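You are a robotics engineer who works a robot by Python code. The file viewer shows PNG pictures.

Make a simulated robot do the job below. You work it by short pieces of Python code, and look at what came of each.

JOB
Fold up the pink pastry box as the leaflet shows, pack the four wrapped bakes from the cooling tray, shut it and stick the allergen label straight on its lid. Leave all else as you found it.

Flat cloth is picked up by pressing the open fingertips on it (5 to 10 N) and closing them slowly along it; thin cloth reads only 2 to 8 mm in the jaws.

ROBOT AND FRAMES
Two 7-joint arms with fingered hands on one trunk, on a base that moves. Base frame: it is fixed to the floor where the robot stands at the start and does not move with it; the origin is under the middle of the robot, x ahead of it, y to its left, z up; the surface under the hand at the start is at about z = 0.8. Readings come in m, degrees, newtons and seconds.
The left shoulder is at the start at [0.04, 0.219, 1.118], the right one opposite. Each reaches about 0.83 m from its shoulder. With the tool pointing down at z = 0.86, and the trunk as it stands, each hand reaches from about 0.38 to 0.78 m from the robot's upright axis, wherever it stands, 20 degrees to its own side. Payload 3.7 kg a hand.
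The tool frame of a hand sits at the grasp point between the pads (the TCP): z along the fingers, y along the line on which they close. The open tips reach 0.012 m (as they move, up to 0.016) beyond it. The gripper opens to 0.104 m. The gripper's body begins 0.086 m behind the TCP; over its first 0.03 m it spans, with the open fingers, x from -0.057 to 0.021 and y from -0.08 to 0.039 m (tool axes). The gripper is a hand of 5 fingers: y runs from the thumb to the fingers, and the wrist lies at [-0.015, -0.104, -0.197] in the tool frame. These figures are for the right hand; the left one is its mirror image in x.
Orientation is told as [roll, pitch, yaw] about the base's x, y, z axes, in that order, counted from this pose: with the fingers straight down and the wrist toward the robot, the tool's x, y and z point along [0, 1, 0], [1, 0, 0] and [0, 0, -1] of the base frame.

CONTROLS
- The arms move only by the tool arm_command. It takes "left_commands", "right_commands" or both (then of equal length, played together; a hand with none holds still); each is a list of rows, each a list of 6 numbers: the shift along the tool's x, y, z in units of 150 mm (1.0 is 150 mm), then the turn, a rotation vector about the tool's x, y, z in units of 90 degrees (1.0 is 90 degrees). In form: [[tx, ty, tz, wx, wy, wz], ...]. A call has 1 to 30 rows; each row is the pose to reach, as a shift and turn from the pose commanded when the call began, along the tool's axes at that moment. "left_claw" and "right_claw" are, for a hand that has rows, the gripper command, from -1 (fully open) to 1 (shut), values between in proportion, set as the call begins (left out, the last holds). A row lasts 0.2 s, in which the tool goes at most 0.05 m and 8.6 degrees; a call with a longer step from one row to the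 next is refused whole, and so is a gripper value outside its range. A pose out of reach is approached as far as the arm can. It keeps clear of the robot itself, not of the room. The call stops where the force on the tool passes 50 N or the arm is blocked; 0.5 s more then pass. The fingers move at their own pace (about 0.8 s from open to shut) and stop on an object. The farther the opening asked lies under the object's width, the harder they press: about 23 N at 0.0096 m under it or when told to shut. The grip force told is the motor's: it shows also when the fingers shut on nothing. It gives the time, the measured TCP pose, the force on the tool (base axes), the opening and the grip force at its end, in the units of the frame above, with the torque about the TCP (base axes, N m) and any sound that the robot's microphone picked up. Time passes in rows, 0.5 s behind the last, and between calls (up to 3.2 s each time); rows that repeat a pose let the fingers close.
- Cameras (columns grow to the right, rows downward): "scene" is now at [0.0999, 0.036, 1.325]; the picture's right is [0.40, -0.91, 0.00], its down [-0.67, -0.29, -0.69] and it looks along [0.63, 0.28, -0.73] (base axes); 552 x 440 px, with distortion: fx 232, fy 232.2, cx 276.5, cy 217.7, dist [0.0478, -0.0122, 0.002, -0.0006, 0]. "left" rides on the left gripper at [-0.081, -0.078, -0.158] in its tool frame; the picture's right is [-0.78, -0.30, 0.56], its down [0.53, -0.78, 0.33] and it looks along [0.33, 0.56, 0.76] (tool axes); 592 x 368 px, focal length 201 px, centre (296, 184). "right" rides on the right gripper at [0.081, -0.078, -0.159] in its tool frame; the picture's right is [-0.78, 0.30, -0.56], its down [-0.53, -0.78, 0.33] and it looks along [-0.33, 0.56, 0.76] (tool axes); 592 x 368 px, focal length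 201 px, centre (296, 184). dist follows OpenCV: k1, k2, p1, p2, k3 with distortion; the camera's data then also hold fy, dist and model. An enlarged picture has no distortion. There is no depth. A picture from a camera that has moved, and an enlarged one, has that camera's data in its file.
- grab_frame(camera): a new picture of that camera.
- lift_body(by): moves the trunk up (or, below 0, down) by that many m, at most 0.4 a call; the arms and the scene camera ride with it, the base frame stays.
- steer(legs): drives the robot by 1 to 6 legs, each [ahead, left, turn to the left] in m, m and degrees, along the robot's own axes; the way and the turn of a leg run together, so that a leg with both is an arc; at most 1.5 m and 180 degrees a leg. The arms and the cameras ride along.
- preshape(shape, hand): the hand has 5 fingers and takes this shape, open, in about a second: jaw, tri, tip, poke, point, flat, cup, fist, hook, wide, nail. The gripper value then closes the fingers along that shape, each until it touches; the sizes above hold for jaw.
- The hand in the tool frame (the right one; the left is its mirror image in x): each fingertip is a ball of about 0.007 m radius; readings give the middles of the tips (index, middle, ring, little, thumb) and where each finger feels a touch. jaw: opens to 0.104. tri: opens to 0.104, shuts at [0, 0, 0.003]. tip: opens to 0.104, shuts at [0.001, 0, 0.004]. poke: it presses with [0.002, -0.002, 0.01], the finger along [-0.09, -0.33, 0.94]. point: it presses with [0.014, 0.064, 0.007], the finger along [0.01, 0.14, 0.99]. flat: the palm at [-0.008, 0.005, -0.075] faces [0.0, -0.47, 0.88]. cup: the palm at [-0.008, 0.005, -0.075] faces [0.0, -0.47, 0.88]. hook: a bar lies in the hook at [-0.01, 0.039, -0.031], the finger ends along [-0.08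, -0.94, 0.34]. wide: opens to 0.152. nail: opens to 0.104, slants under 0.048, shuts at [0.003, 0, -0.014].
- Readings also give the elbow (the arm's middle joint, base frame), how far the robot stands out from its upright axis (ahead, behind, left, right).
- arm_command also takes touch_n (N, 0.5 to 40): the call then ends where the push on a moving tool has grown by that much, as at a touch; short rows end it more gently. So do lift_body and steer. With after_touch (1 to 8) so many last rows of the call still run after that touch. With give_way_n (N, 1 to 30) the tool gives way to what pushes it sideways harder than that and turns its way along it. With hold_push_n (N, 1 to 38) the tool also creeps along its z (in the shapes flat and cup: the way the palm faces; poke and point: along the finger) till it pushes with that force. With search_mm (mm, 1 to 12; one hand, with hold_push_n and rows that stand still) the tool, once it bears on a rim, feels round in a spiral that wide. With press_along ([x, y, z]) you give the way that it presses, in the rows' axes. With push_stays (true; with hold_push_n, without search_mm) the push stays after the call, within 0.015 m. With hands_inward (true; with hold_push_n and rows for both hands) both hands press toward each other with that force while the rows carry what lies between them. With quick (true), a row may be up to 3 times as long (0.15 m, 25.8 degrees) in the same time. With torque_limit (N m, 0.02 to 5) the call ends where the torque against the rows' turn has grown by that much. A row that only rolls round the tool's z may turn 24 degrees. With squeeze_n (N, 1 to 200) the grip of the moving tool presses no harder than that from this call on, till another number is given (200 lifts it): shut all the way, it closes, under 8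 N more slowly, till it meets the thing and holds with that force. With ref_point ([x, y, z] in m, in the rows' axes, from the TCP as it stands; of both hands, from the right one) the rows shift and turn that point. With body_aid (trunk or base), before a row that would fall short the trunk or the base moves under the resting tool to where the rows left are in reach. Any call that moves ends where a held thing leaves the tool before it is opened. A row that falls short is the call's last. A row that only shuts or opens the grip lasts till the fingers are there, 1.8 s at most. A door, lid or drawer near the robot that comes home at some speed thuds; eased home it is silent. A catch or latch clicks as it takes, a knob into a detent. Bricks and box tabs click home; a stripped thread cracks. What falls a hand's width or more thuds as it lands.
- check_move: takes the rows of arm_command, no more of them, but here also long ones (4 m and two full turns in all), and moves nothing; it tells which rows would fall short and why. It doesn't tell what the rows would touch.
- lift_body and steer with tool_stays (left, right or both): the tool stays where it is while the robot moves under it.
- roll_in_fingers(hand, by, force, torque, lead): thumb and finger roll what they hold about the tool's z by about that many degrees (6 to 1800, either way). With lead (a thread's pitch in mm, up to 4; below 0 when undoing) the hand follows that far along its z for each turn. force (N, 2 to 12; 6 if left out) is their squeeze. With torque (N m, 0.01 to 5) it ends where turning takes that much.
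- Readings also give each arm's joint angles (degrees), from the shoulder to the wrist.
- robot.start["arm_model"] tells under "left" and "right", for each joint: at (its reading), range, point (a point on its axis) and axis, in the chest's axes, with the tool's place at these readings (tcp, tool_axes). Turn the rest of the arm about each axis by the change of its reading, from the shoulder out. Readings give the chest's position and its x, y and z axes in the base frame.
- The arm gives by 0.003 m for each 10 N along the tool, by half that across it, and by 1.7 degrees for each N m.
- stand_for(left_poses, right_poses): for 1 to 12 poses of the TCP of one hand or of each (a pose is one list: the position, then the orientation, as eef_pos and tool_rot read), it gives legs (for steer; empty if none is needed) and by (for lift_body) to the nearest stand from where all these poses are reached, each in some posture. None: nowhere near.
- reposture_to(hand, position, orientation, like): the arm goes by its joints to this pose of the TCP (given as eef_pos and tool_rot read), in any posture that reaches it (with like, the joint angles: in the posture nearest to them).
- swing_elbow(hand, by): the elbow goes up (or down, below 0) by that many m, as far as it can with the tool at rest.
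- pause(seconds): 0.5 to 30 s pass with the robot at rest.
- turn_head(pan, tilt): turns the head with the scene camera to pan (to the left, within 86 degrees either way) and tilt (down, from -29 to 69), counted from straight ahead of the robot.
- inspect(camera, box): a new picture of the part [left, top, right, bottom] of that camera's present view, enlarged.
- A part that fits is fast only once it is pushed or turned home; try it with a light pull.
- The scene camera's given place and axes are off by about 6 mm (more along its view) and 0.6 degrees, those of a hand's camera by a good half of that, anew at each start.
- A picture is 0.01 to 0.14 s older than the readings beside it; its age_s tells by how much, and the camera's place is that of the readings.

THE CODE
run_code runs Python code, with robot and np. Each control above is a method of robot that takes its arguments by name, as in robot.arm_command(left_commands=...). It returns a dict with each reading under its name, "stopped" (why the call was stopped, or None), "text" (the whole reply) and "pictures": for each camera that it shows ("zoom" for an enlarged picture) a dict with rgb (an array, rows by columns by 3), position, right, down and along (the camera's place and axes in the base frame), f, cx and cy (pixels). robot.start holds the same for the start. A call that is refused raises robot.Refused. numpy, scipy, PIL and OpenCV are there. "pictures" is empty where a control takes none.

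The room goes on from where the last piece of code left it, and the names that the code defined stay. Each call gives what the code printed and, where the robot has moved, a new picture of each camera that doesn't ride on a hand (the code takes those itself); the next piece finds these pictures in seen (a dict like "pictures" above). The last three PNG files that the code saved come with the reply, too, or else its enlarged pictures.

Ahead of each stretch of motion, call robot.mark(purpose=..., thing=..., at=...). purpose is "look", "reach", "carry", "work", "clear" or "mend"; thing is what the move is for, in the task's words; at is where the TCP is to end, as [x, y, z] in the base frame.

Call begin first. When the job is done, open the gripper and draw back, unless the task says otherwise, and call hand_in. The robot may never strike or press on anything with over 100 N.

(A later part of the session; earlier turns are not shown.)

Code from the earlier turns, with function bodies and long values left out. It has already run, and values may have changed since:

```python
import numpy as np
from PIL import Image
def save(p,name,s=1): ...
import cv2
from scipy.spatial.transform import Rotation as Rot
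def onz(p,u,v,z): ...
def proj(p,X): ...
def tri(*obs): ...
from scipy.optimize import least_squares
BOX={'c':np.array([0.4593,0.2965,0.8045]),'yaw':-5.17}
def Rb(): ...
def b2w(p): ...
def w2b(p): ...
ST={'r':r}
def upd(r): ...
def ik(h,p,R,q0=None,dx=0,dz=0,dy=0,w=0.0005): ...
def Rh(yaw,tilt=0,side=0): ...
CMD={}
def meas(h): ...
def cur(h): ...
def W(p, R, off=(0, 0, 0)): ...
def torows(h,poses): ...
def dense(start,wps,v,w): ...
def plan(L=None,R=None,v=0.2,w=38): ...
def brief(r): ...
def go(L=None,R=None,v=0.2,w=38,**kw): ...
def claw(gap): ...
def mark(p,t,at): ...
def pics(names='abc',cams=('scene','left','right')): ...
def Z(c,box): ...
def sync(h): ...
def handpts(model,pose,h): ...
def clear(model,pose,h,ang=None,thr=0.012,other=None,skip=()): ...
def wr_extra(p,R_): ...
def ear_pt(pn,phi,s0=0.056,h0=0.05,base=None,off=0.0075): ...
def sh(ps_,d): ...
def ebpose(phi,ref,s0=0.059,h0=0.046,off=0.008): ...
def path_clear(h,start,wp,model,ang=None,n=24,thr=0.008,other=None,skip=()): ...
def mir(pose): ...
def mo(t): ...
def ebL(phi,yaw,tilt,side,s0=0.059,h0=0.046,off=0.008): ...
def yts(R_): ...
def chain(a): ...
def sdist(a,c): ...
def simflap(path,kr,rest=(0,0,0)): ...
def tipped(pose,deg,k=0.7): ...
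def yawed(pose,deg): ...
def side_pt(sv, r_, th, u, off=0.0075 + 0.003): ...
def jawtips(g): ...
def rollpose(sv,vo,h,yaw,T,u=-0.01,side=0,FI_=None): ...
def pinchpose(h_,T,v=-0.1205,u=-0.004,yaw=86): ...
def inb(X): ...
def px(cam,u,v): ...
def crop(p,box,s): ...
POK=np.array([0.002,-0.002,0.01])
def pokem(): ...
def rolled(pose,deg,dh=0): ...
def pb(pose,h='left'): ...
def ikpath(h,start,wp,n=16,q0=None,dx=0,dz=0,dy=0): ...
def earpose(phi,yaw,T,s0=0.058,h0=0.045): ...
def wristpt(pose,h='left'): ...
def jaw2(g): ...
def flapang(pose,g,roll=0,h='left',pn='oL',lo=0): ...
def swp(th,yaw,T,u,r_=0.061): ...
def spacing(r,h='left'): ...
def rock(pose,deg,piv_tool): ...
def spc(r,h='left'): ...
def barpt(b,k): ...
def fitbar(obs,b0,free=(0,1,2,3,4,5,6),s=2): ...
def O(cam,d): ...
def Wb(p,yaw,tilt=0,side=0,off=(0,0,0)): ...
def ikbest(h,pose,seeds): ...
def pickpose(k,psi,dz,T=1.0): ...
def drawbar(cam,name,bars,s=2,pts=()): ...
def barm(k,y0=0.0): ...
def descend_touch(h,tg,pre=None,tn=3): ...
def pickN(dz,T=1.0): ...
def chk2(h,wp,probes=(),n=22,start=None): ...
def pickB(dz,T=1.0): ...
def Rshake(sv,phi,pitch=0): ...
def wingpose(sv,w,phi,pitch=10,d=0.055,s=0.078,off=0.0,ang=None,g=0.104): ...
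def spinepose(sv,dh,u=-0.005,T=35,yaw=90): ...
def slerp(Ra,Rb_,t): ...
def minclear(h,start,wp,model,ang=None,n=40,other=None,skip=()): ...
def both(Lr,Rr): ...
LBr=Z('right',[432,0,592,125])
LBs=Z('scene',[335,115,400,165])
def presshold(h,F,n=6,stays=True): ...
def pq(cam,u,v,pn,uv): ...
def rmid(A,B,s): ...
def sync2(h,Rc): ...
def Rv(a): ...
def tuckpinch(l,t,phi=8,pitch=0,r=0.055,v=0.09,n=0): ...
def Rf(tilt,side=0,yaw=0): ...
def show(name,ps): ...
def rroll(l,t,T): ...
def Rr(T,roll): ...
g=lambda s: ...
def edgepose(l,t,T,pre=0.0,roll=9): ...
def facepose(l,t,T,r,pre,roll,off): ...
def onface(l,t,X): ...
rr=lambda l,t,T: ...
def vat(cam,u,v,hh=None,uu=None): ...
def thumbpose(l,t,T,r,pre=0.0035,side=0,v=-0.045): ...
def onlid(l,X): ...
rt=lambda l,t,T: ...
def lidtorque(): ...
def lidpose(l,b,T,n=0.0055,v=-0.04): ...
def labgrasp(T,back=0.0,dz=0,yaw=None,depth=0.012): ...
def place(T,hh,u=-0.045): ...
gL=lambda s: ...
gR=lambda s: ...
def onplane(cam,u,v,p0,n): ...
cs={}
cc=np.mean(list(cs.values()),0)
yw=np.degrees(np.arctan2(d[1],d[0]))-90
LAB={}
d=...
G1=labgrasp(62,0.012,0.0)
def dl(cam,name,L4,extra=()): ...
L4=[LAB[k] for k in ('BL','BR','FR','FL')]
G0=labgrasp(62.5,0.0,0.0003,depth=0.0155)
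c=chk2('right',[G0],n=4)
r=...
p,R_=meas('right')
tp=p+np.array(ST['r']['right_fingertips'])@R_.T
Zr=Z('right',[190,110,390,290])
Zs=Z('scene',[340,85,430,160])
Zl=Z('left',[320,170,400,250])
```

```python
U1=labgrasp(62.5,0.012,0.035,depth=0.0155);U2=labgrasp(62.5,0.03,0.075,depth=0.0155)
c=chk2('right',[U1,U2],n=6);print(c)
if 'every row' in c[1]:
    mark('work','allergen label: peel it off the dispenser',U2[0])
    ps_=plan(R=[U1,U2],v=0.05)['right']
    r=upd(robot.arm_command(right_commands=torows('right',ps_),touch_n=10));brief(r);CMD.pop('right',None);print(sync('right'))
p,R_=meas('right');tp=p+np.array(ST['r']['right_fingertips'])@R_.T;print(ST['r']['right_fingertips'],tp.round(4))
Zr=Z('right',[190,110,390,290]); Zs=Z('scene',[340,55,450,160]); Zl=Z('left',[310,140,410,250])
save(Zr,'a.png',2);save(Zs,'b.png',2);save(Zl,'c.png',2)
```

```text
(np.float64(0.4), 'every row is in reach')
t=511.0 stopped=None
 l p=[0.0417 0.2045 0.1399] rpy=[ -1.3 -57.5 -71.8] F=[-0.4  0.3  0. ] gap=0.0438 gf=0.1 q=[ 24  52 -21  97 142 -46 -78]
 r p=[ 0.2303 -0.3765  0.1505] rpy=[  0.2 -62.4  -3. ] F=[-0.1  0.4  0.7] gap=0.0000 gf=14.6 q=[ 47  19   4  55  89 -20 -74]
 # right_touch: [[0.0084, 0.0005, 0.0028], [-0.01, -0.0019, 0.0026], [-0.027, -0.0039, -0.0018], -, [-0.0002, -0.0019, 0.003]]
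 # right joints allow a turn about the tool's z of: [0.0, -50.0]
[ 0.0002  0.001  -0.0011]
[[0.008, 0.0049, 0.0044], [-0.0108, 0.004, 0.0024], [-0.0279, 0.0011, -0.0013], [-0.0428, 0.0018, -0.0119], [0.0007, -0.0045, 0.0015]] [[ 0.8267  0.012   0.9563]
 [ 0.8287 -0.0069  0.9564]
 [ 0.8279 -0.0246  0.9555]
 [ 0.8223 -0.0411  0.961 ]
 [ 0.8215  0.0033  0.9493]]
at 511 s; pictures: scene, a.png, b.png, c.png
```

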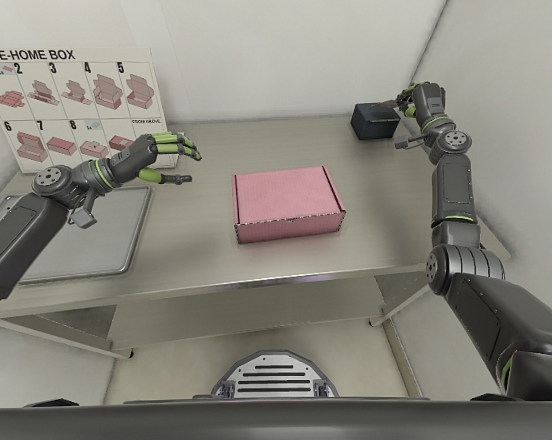

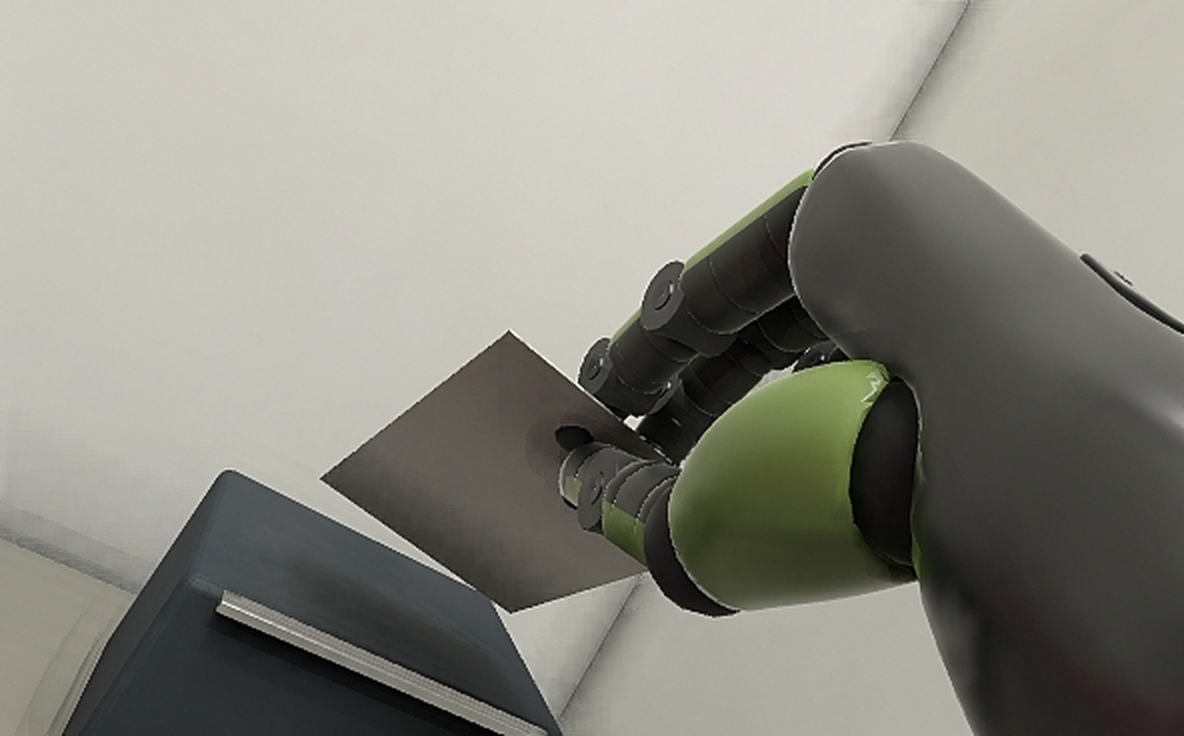

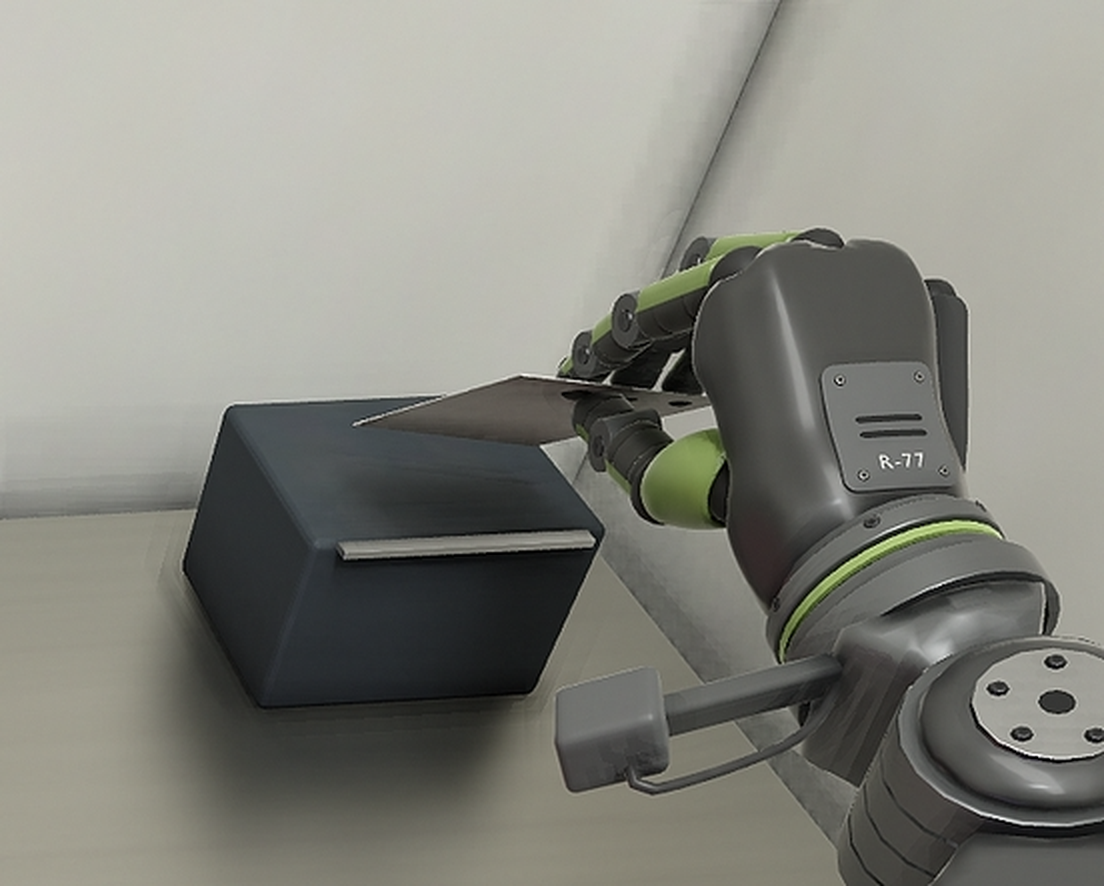

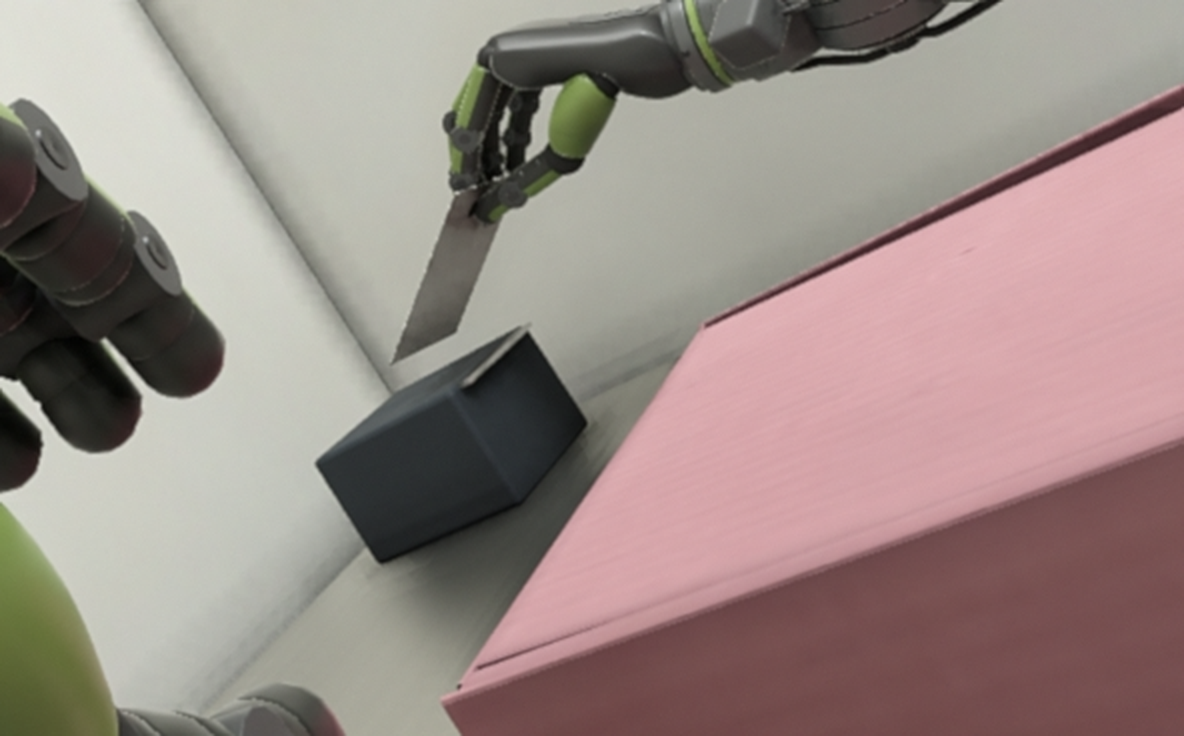

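```python
LK={'FL':(0,0.038,0),'FR':(0,-0.038,0),'BL':(0.1135,0.038,0),'BR':(0.1135,-0.038,0)}
def fitlab(obs,x0):
    def f(x):
        R_=Rot.from_euler('xyz',x[3:],degrees=True);o=[]
        for cam,u,v,k in obs:
            X=R_.apply(LK[k])+x[:3];c_,uu,vv=px(cam,u,v);d=(X-cam['position'])@cam['along']
            o+=list((proj(cam,X)[0]-(uu,vv))/cam['f']*d*1000*(0.35/max(d,0.2)))
        return np.array(o)
    s=least_squares(f,x0,x_scale=[.001]*3+[1]*3);print('res',np.linalg.norm(f(s.x).reshape(-1,2),axis=1).round(1));return s.x
x=fitlab([(Zr,509,331,'FL'),(Zr,320,478,'BL'),(Zr,511,612,'BR'),(Zs,523,375,'FL'),(Zs,353,425,'BL'),(Zs,538,445,'BR'),(Zl,391,364,'BL'),(Zl,457,332,'BR')],[0.81,0,0.96,0,35,13])
print(x.round(4))
p,R_=meas('right');RL=Rot.from_euler('xyz',x[3:],degrees=True).as_matrix()
LT=(R_.T@(x[:3]-p),R_.T@RL);print(LT[0].round(4),LT[1].round(3))
print('tips in label frame',((tp-x[:3])@RL).round(4))
L4=[RL@np.array(LK[k])+x[:3] for k in ('BL','BR','FR','FL')]
dl(Zr,'a.png',L4);dl(Zs,'b.png',L4);dl(Zl,'c.png',L4)
```

```text
res [0.5 0.5 0.6 1.2 1.2 1.  0.7 0.8]
[ 0.8124  0.0004  0.9629  8.3362 34.4769 13.7484]
[-0.0001  0.0031 -0.0132] [[ 0.014  0.991 -0.133]
 [-0.12   0.134  0.984]
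 [ 0.993  0.002  0.121]]
tips in label frame [[ 0.0174  0.0083  0.0028]
 [ 0.0152 -0.0104  0.0042]
 [ 0.0117 -0.0278  0.0031]
 [ 0.0008 -0.0425  0.0045]
 [ 0.0155 -0.0002 -0.0058]]
at 511 s; pictures: a.png, b.png, c.png
```

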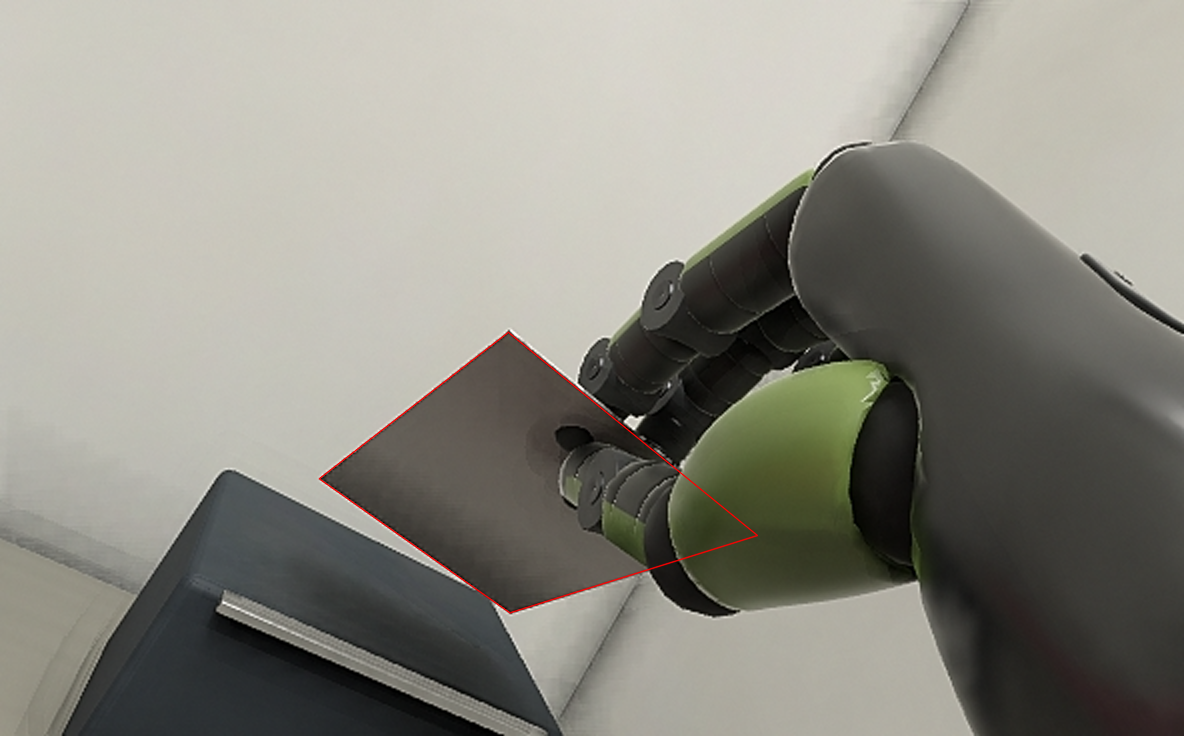

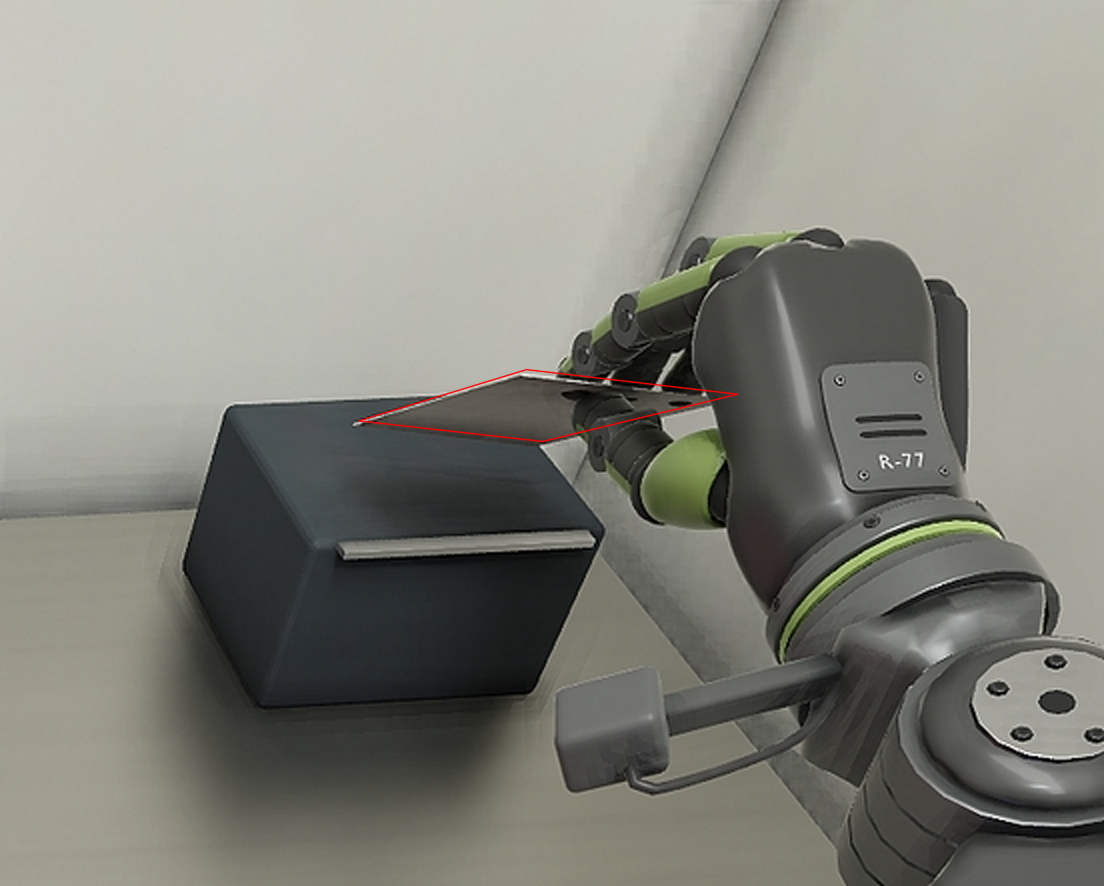

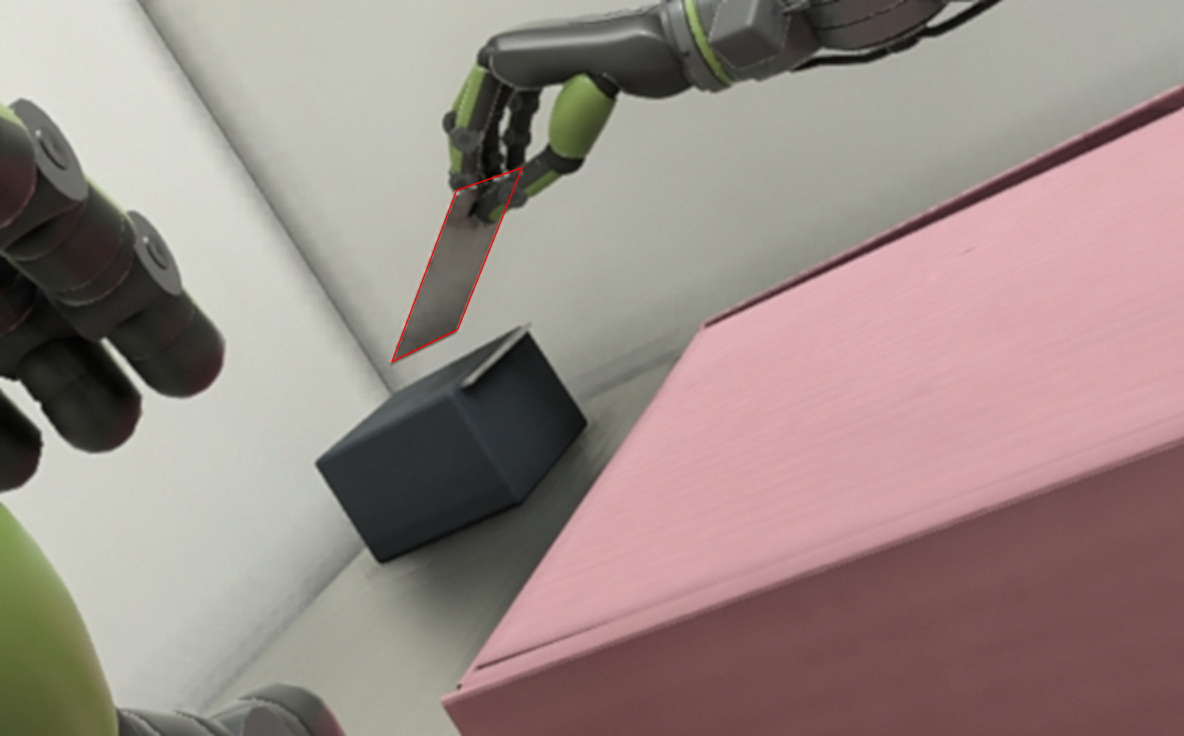

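```python
HL=0.0778
def labpose(pitch,dh=0.0,du=0.0,dv=0.0,yaw=0.0):
    RLb=Rot.from_euler('xyz',[0,pitch,yaw],degrees=True).as_matrix()
    far=np.array([0.0567+du,-0.019+dv,HL+dh]);o=far-RLb@np.array([0.1135,0,0])
    Rt=RLb@LT[1].T;return b2w(o-Rt@LT[0]),Rb()@Rt
for pt in (18,21,24):
    ps_=labpose(pt);q,e,ed,J=ik('right',*ps_,q0=[7,18,-60,98,70,59,-66],dz=0.09)
    print(pt,pb(ps_),wristpt(ps_,'right').round(3),q.round(),round(e,4),w2b(J[3]).round(2),clear(jaw2(0.0),ps_,'right',None,0.03),clear(jaw2(0.014),ps_,'right',None,0.012))
Rpp=labpose(22,0.015)
st=(cur('right')[0]+[0,0,0.09],cur('right')[1])
gR=lambda s:rmid(st[1],Rpp[1],s)
wpR=[(b2w([0.04,-0.16,0.20]),gR(0.6)),(Rpp[0]+Rb()@np.array([0.0,-0.012,0.018]),gR(0.97)),Rpp]
T,f=dense(st,wpR,0.2,38);q=None
for s in np.linspace(0,1,9):
    p,R_=f(s);q,e,ed,J=ik('right',p,R_,q,dz=0.09);print(round(s,2),w2b(p).round(3),q.round().astype(int),round(e,4),'elbow',w2b(J[3]).round(2),'wr',wristpt((p,R_),'right').round(2),'far',w2b(p+R_@(LT[0]+LT[1]@np.array([0.1135,0,0]))).round(3))
PK=POK*[-1,1,1]
def pokeL(u,v,hh,T=38,yaw=-85): return W([u,v,hh],Rh(yaw,T),PK)
for T_,yw in [(38,-85),(38,-70),(32,-75)]:
    ps_=pokeL(0.048,-0.019,HL+0.003,T_,yw);q,e,ed,J=ik('left',*ps_,dz=0.09)
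    print(T_,yw,q.round(),round(e,4),clear(pokem(),ps_,'left',None,0.02,other=handpts(jaw2(0.014),labpose(22),'right')))
```

```text
18 (array([-0.0389, -0.0193,  0.1073]), array([ 35.2,  76.6, -34.3])) [-0.252 -0.048  0.046] [  7.  27. -58. 104.  73.  53. -69.] 0.0 [-0.45 -0.26  0.09] {'thenar/F': 14, 'thD/F': 15, 'thP/F': -12, 'thenar/lid': 19, 'ixD/lid': 27, 'miD/lid': 29, 'thD/lid': -1, 'thP/lid': -7, 'thenar/tuck': 19, 'thD/tuck': 8, 'thP/tuck': -7, 'wrist/table': -6, 'cam/table': 25} {'thenar/F': 12, 'thP/F': -12, 'thD/lid': -5, 'thP/lid': -9, 'thD/tuck': 6, 'thP/tuck': -9, 'wrist/table': -6}
21 (array([-0.0372, -0.0193,  0.1122]), array([ 29.1,  74. , -28. ])) [-0.253 -0.048  0.062] [  7.  28. -56. 108.  78.  49. -74.] 0.0 [-0.45 -0.26  0.09] {'thenar/F': 20, 'thD/F': 18, 'thP/F': -4, 'thenar/lid': 25, 'thD/lid': 5, 'thP/lid': -1, 'thenar/tuck': 25, 'thD/tuck': 12, 'thP/tuck': -1, 'wrist/table': 10} {'thP/F': -5, 'thD/lid': 1, 'thP/lid': -2, 'thD/tuck': 9, 'thP/tuck': -2, 'wrist/table': 10}
24 (array([-0.0353, -0.0193,  0.1171]), array([ 24.7,  71.3, -23.5])) [-0.253 -0.048  0.078] [  7.  28. -55. 111.  85.  47. -80.] 0.0 [-0.45 -0.27  0.09] {'thenar/F': 27, 'thD/F': 23, 'thP/F': 3, 'thD/lid': 11, 'thP/lid': 5, 'thD/tuck': 17, 'thP/tuck': 5, 'wrist/table': 26} {'thP/F': 2, 'thD/lid': 7, 'thP/lid': 4, 'thP/tuck': 4}
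0.0 [ 0.231 -0.376  0.239] [ 48  19   5  54  89 -21 -76] 0.0 elbow [-0.26 -0.26  0.19] wr [ 0.01 -0.38  0.24] far [ 0.314 -0.378  0.184]
0.12 [ 0.187 -0.334  0.237] [ 36  14  10  75  69 -22 -58] 0.0 elbow [-0.29 -0.23  0.14] wr [-0.04 -0.34  0.23] far [ 0.271 -0.336  0.184]
0.25 [ 0.146 -0.291  0.231] [ 26   8  12  89  60 -25 -52] 0.0 elbow [-0.33 -0.2   0.1 ] wr [-0.08 -0.3   0.22] far [ 0.232 -0.293  0.18 ]
0.38 [ 0.107 -0.247  0.222] [ 18   3  12 101  56 -25 -52] 0.0 elbow [-0.36 -0.16  0.08] wr [-0.12 -0.26  0.2 ] far [ 0.194 -0.249  0.173]
0.5 [ 0.071 -0.202  0.211] [  9  -1   9 109  55 -22 -54] 0.0 elbow [-0.41 -0.14  0.07] wr [-0.15 -0.22  0.19] far [ 0.16  -0.204  0.165]
0.62 [ 0.038 -0.157  0.199] [  1  -2   3 115  56 -16 -57] 0.0 elbow [-0.45 -0.12  0.06] wr [-0.18 -0.18  0.17] far [ 0.128 -0.158  0.155]
0.75 [ 0.001 -0.107  0.185] [ -8   0  -7 119  55  -5 -60] 0.0 elbow [-0.5  -0.12  0.06] wr [-0.22 -0.13  0.15] far [ 0.092 -0.108  0.144]
0.88 [-0.03  -0.058  0.165] [-13   5 -19 119  51   8 -60] 0.0 elbow [-0.53 -0.14  0.06] wr [-0.25 -0.08  0.12] far [ 0.063 -0.058  0.126]
1.0 [-0.037 -0.019  0.129] [-12   8 -28 112  46  21 -57] 0.0 elbow [-0.53 -0.15  0.06] wr [-0.25 -0.05  0.08] far [ 0.057 -0.019  0.093]
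38 -85 [ 46.  23. -52.  74. 113. -44. -70.] 0.0 {'ixD/lid': 1, 'thenar/lid': 13}
38 -70 [ 36.  24. -45.  88.  82. -32. -42.] 0.0 {'ixD/lid': 1, 'thenar/lid': 13}
32 -75 [ 44.  24. -50.  85.  86. -38. -41.] 0.0 {'ixD/lid': 2, 'thenar/lid': 19}
at 511 s; pictures: none, as the robot has not moved
```

```python
Zt=Z('left',[335,145,385,190]);save(Zt,'a.png',2)
p,R_=meas('right')
def tz(cam,u,v): return (R_.T@(onplane(cam,u,v,p,R_[:,0])-p)).round(4)
for n,(u,v) in dict(tip=(487,208),ip=(512,195),iplow=(519,207),mcp=(567,160),mcplow=(574,173),shaftlow=(545,190),thenarlow=(598,146)).items(): print(n,tz(Zl,u,v))
```

```text
tip [-0.     -0.0035  0.0032]
ip [-0.     -0.0124 -0.0114]
iplow [-0.     -0.0191 -0.0075]
mcp [-0.     -0.0294 -0.0453]
mcplow [-0.     -0.0361 -0.0409]
shaftlow [-0.    -0.027 -0.024]
thenarlow [-0.     -0.04   -0.0607]
at 511 s; pictures: a.png
```

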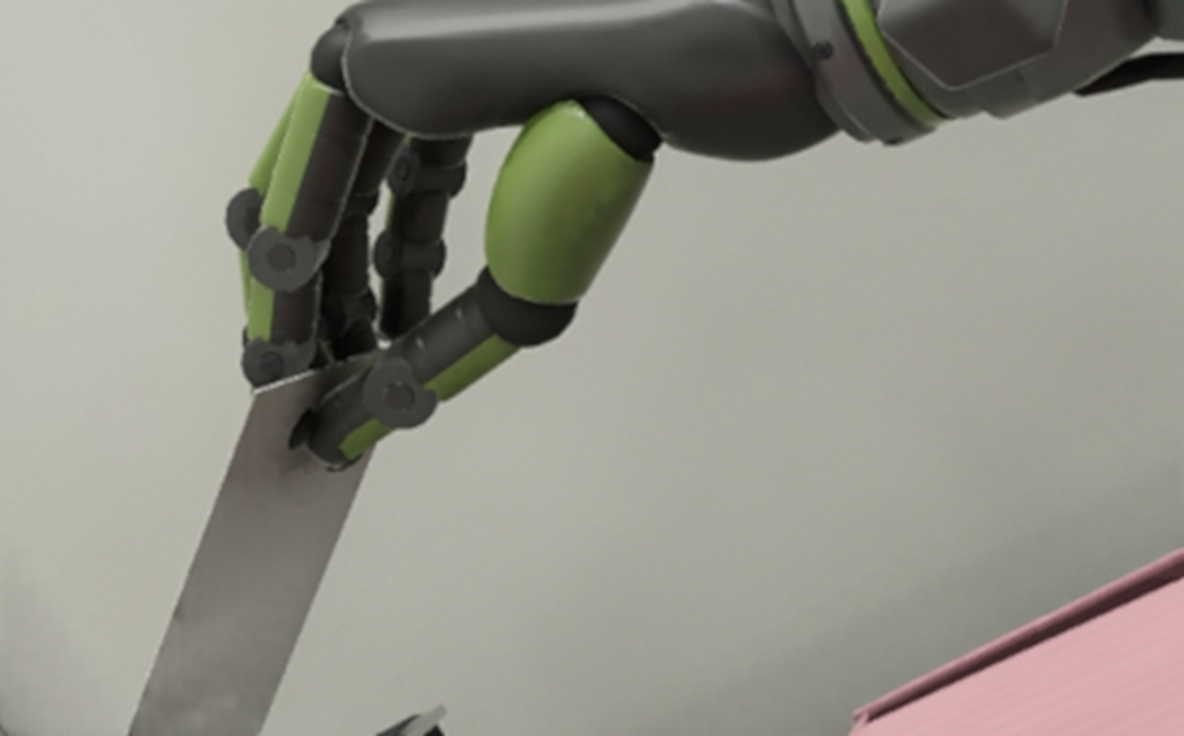

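```python
Rpp=labpose(22,0.012)
mark('carry','allergen label',Rpp[0])
r=upd(robot.lift_body(by=0.09));brief(r)
r=upd(robot.preshape(shape='poke',hand='left'))
for h in ('left','right'): CMD.pop(h,None);print(sync(h))
gR=lambda s:rmid(cur('right')[1],Rpp[1],s)
wpR=[(b2w([0.05,-0.16,0.20]),gR(0.6)),(Rpp[0]+Rb()@np.array([0.002,-0.012,0.018]),gR(0.97)),Rpp]
Lpp=pokeL(0.05,0.035,HL+0.05,38,-78)
wpL=[Lpp]
cR=chk2('right',wpR,probes=[labpose(22),labpose(22,0,-0.04)]);cL=chk2('left',wpL,probes=[pokeL(0.048,-0.019,HL+0.003,38,-78)]);print(cR,cL)
print(minclear('right',cur('right'),wpR,jaw2(0.0)),minclear('left',cur('left'),wpL,pokem(),other=handpts(jaw2(0.0),Rpp,'right')))
if 'every row' in cR[1] and 'every row' in cL[1]:
    go(L=wpL,R=wpR,v=0.17)
P=pics()
def labnow():
    p,R_=meas('right');return [p+R_@(LT[0]+LT[1]@np.array(LK[k])) for k in ('BL','BR','FR','FL')]
dl(P['s'],'a.png',labnow());dl(P['r'],'b.png',labnow());dl(P['l'],'c.png',labnow())
```

```text
t=512.7 stopped=None
 l p=[0.0418 0.2036 0.229 ] rpy=[ -1.5 -57.6 -71.9] F=[ 0.4 -0.3 -0.4] gap=0.0438 gf=0.0 q=[ 24  52 -21  97 142 -46 -78]
 r p=[ 0.2295 -0.3759  0.24  ] rpy=[  0.3 -62.4  -3.2] F=[-0.3  0.2  0. ] gap=0.0000 gf=15.1 q=[ 47  19   4  56  88 -20 -74]
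 # right_touch: [[0.0081, 0.0007, 0.0032], [-0.0105, -0.0026, 0.002], [-0.0259, -0.0037, -0.0008], -, [0.0001, -0.0005, 0.0024]]
[-0.0025 -0.0005  0.0019]
[ 0.0005  0.0007 -0.0001]
(np.float64(2.3), 'every row is in reach') (np.float64(0.9), 'every row is in reach')
{'thP/F': (10, np.float64(1.0)), 'thP/lid': (12, np.float64(1.0)), 'thP/tuck': (12, np.float64(1.0))} {}
t=518.4 stopped=None
 l p=[0.0518 0.0409 0.1372] rpy=[  0.1 -38.2 -77.9] F=[ 0.7 -0.5  0.7] gap=0.0000 gf=0.0 q=[ 48  37 -55  89 112 -35 -56]
 r p=[-0.0354 -0.0213  0.1242] rpy=[-26.7 -73.1  28.2] F=[ 0.2 -0.5 -0.4] gap=0.0000 gf=15.2 q=[-13   6 -25 111  36  19 -47]
 # right_touch: [[0.0049, 0.0001, 0.0031], [-0.0085, -0.002, 0.0033], [-0.0262, -0.004, -0.0013], -, [-0.0023, -0.0017, 0.0012]]
 # left joints allow a turn about the tool's z of: [140.0, -10.0]
 # right joints allow a turn about the tool's z of: [30.0, -270.0]
at 518 s; pictures: scene, a.png, b.png, c.png
```

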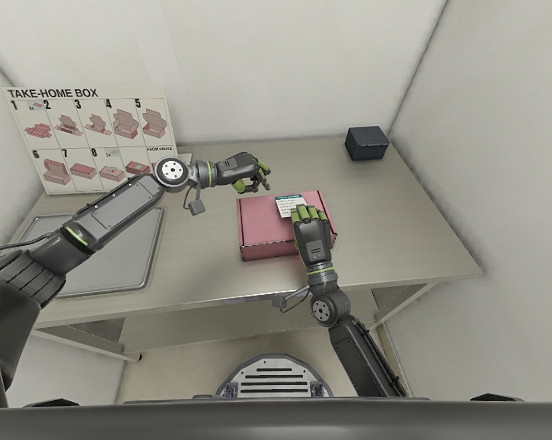

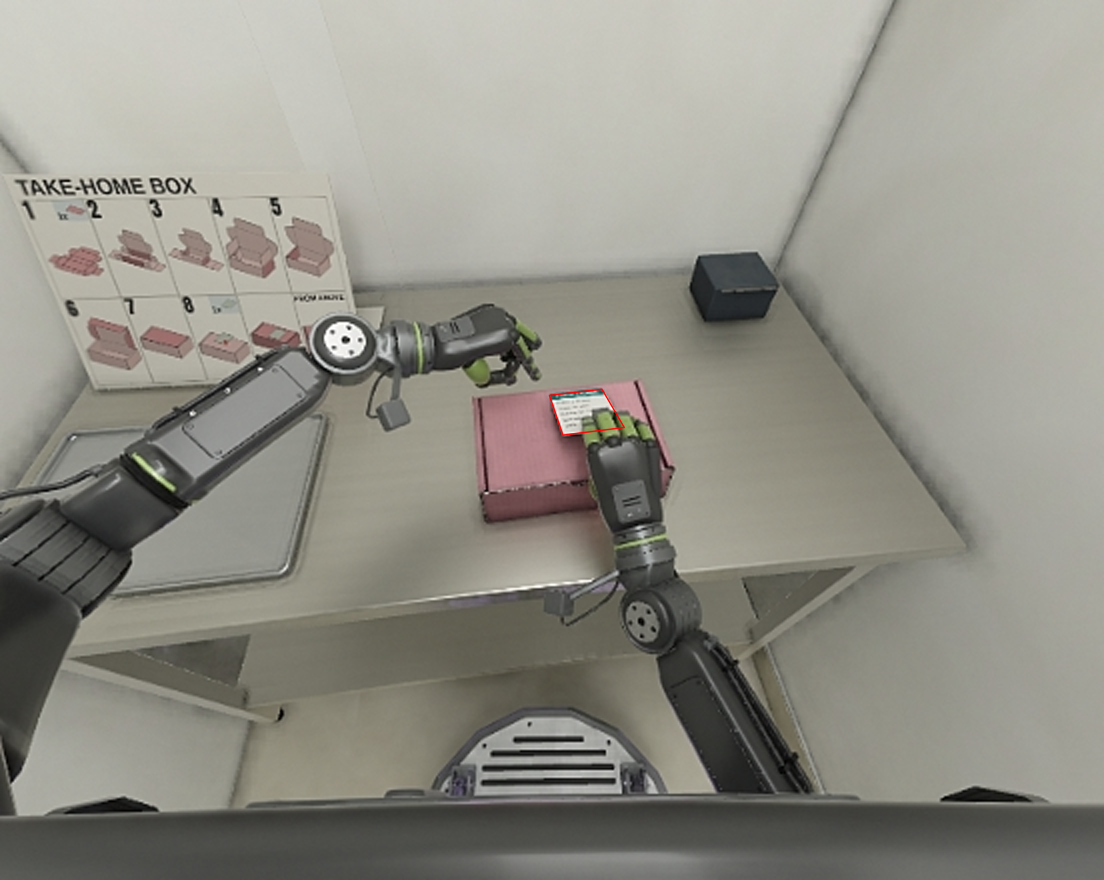

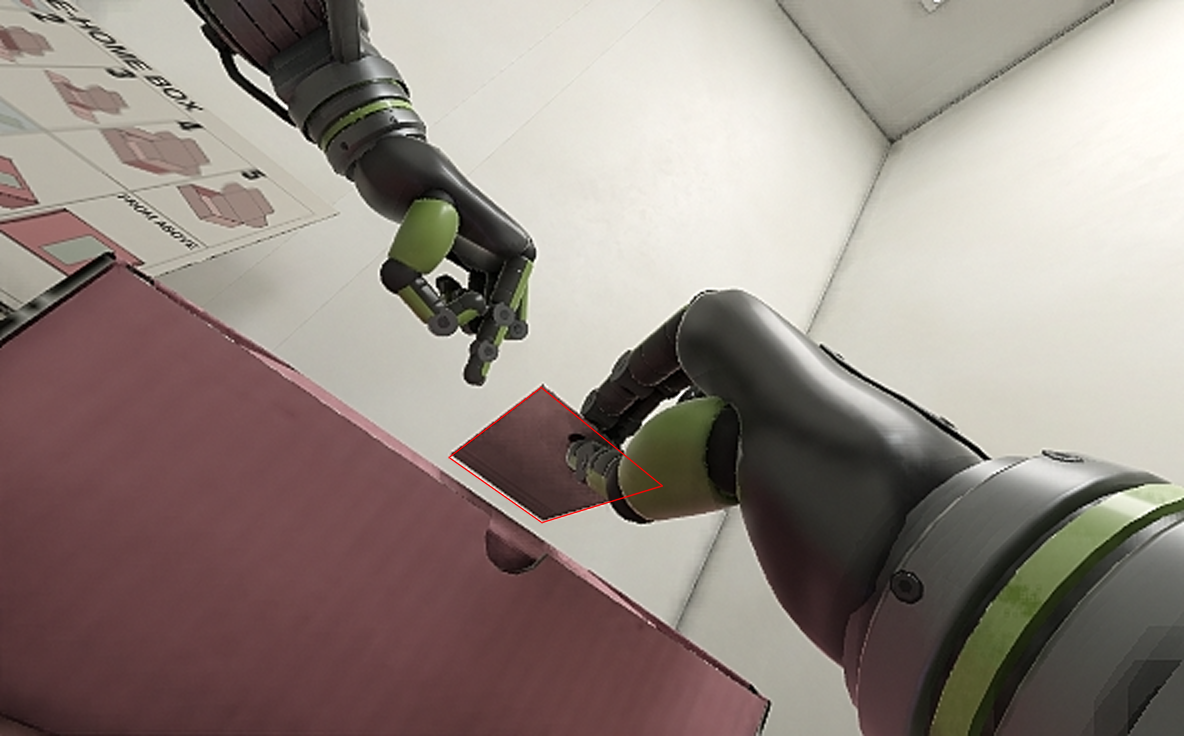

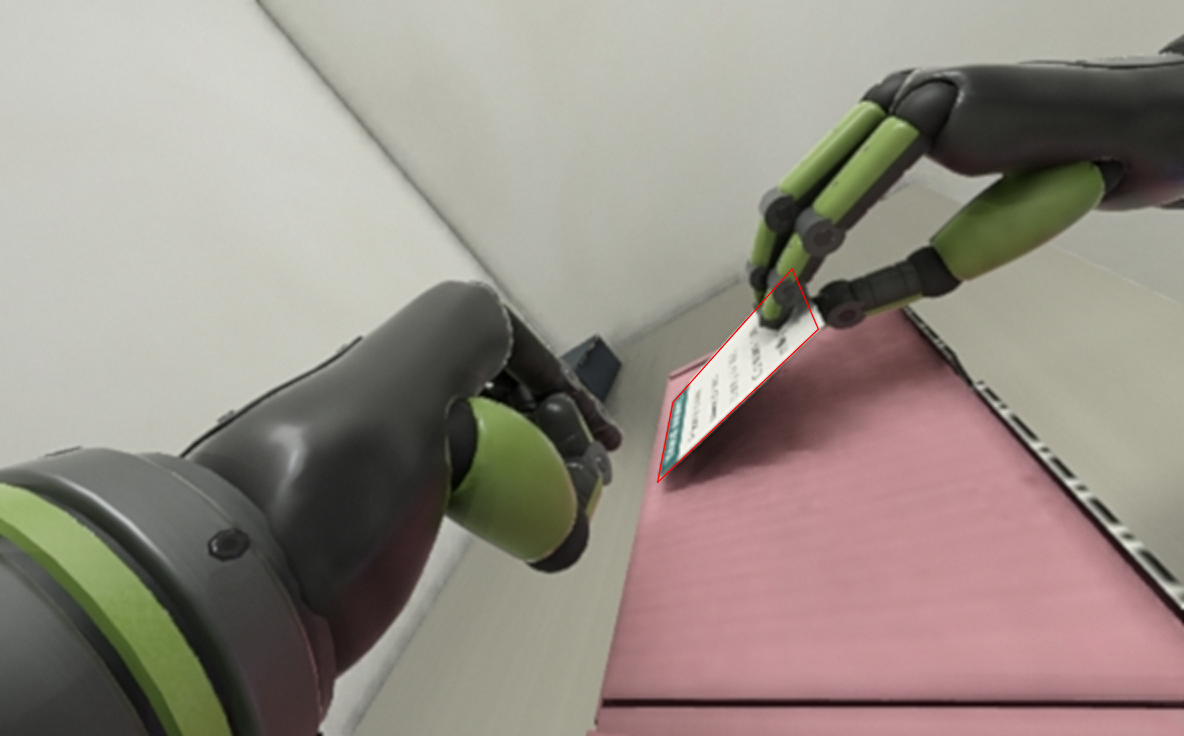

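```python
Zs=Z('scene',[228,178,348,274]); Zl=Z('left',[290,125,500,368]); Zr=Z('right',[200,170,345,290])
dl(Zs,'a.png',labnow());dl(Zl,'b.png',labnow());dl(Zr,'c.png',labnow())
print(w2b(np.array(labnow())).round(4))
```

```text
[[ 0.0576  0.0175  0.0881]
 [ 0.0581 -0.0585  0.0882]
 [-0.0471 -0.0592  0.1307]
 [-0.0476  0.0168  0.1306]]
at 518 s; pictures: a.png, b.png, c.png
```

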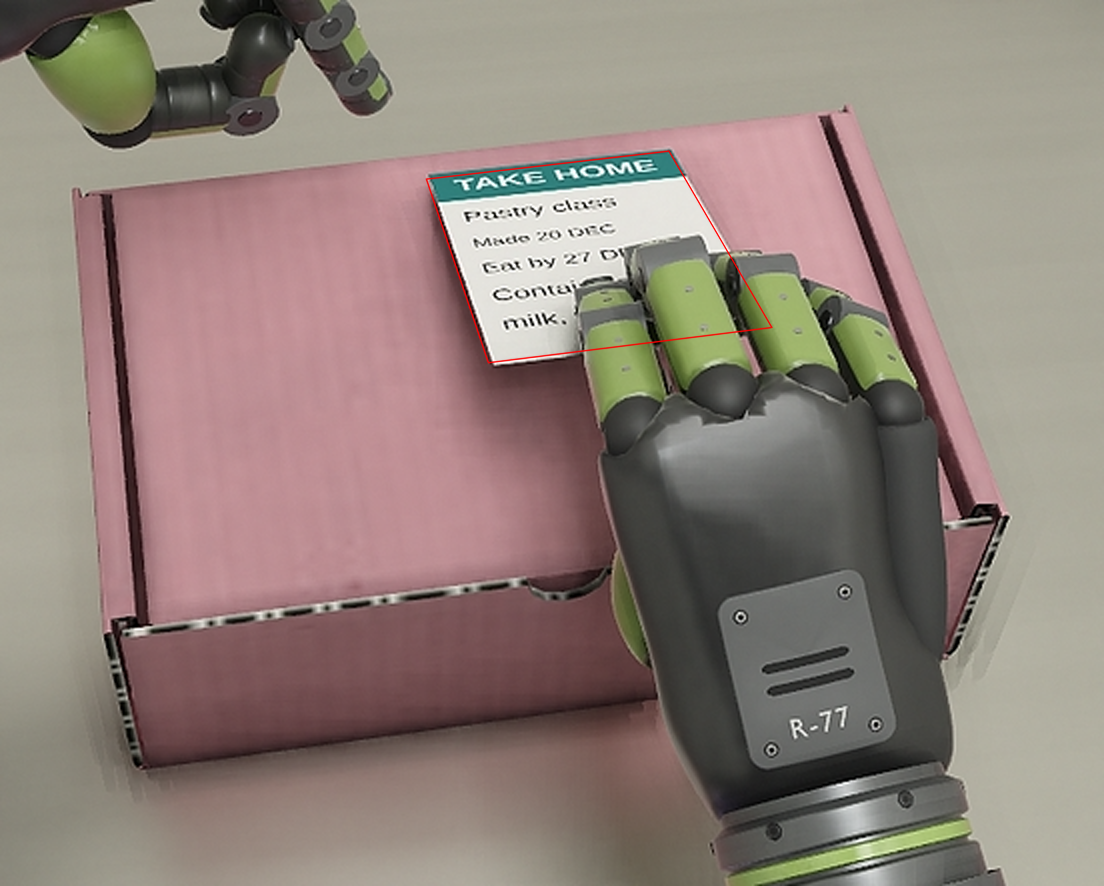

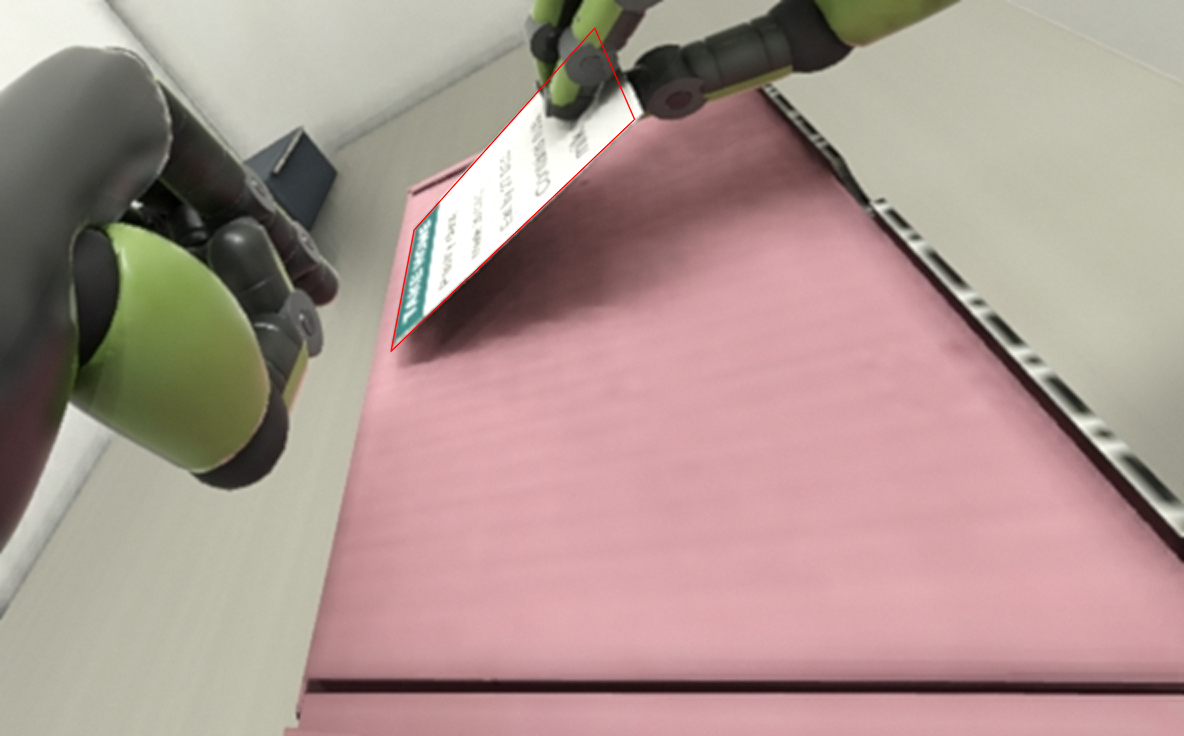

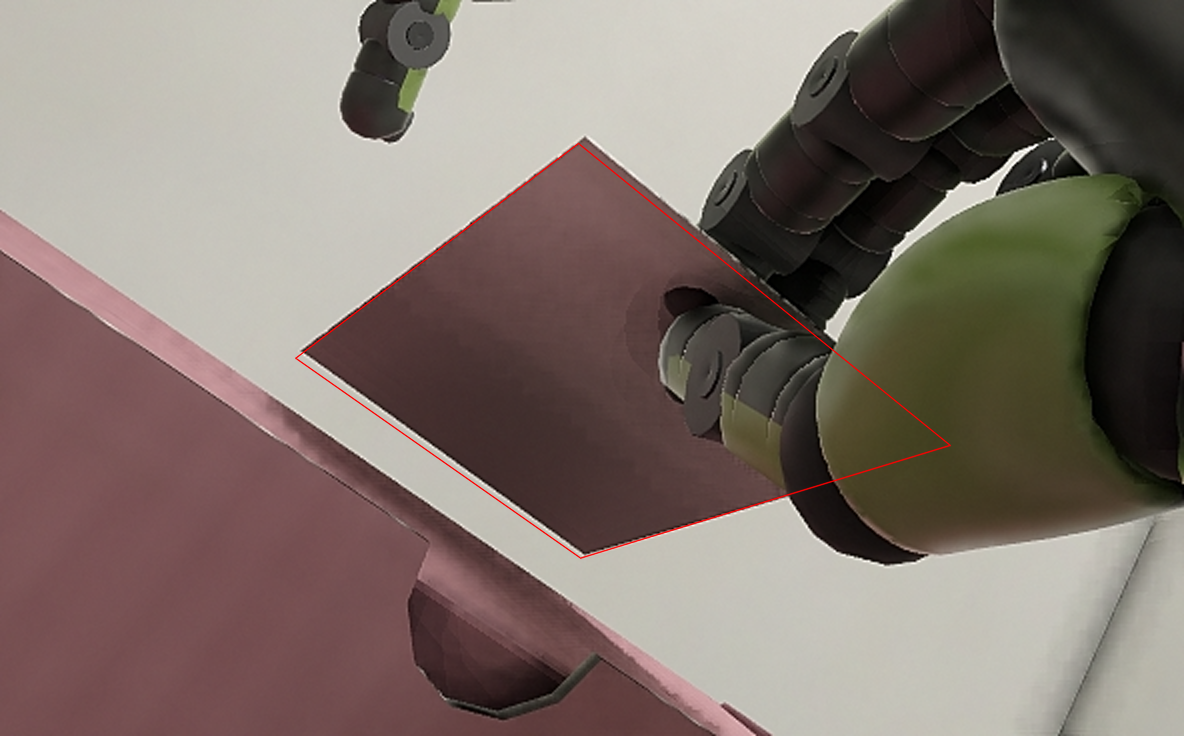

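```python
p,R_=meas('right');x0=np.r_[p+R_@LT[0],Rot.from_matrix(R_@LT[1]).as_euler('xyz',degrees=True)]
x=fitlab([(Zr,585,138,'FL'),(Zr,303,351,'BL'),(Zr,584,552,'BR'),(Zs,494,366,'FL'),(Zs,430,175,'BL'),(Zs,672,150,'BR'),(Zl,396,343,'BL'),(Zl,416,228,'BR'),(Zl,640,117,'FL')],x0)
print(x0.round(4),x.round(4))
RL=Rot.from_euler('xyz',x[3:],degrees=True).as_matrix();LT=(R_.T@(x[:3]-p),R_.T@RL)
print([w2b(onz(*px(Zs,*a),0.881)).round(4) for a in [(74,190),(849,107),(105,634),(1009,517)]])
err=meas('right')[0]-cur('right')[0];print('tracking',(err@Rb()).round(4),'left',((meas('left')[0]-cur('left')[0])@Rb()).round(4),ST['r']['left_fingertips'])
Rpl=labpose(21.5,0.0,-0.002);Rpl=(Rpl[0]-0.5*err,Rpl[1])
UF=0.0547-0.010
Lab=pokeL(UF,-0.019,HL+0.012,36,-78);Ltg=pokeL(UF,-0.019,HL-0.002,36,-78)
wpL=[(Lab[0]+Rb()@np.array([0.002,0.012,0.016]),Lab[1]),Lab]
cR=chk2('right',[Rpl],n=3);cL=chk2('left',wpL,probes=[Ltg]);print(cR,cL,minclear('left',cur('left'),wpL,pokem(),other=handpts(jaw2(0.0),Rpl,'right')))
if 'every row' in cR[1] and 'every row' in cL[1]:
    mark('carry','allergen label',Rpl[0])
    go(L=wpL,R=[Rpl],v=0.08)
print(w2b(np.array(labnow())).round(4))
p,R_=meas('left');print(w2b(p+R_@np.array(ST['r']['left_fingertips'][0])).round(4))
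Zs=Z('scene',[228,168,348,264]); Zl=Z('left',[260,95,470,300]); Zr=Z('right',[200,170,345,290])
dl(Zs,'a.png',labnow());dl(Zl,'b.png',labnow());dl(Zr,'c.png',labnow())
```

```text
res [0.4 0.7 1.2 0.7 0.8 0.4 2.9 1.2 1.7]
[ 0.4598  0.271   0.9341 -0.1065 21.9843 15.8574] [ 0.4578  0.2703  0.9344  0.1366 21.4582 15.7629]
[array([0.0785, 0.1249, 0.0775]), array([ 0.0783, -0.1233,  0.0775]), array([-0.0823,  0.1244,  0.0775]), array([-0.082 , -0.125 ,  0.0775])]
tracking [ 0.0012 -0.0021 -0.0017] left [0.0008 0.001  0.0003] [[-0.0025, 0.0004, 0.0029], [0.0077, -0.0036, -0.0458], [0.0245, -0.0079, -0.055], [0.0382, -0.0085, -0.0619], [-0.0059, -0.0024, -0.0407]]
(np.float64(0.1), 'every row is in reach') (np.float64(0.3), 'every row is in reach') {'ixD/lid': (10, np.float64(1.0))}
t=520.0 stopped=None
 l p=[ 0.0459 -0.0147  0.0978] rpy=[  0.1 -36.1 -78.1] F=[-0.6  0.5  0.2] gap=0.0000 gf=0.1 q=[ 49  28 -60  84 104 -31 -54]
 r p=[-0.0386 -0.0195  0.1132] rpy=[-26.7 -73.2  28.4] F=[0.4 0.5 0.5] gap=0.0000 gf=14.3 q=[-13   7 -26 109  35  22 -46]
 # right_touch: [[0.0067, -0.0009, 0.0036], [-0.0091, -0.0024, 0.0034], [-0.0273, -0.0039, -0.0012], -, [0.0002, -0.0019, 0.002]]
 # left joints allow a turn about the tool's z of: [140.0, -10.0]
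 # right joints allow a turn about the tool's z of: [30.0, -270.0]
[[ 0.0527  0.0194  0.0787]
 [ 0.0532 -0.0566  0.0784]
 [-0.0525 -0.0575  0.1198]
 [-0.053   0.0185  0.12  ]]
[ 0.0439 -0.0172  0.0957]
at 520 s; pictures: scene, a.png, b.png, c.png
```

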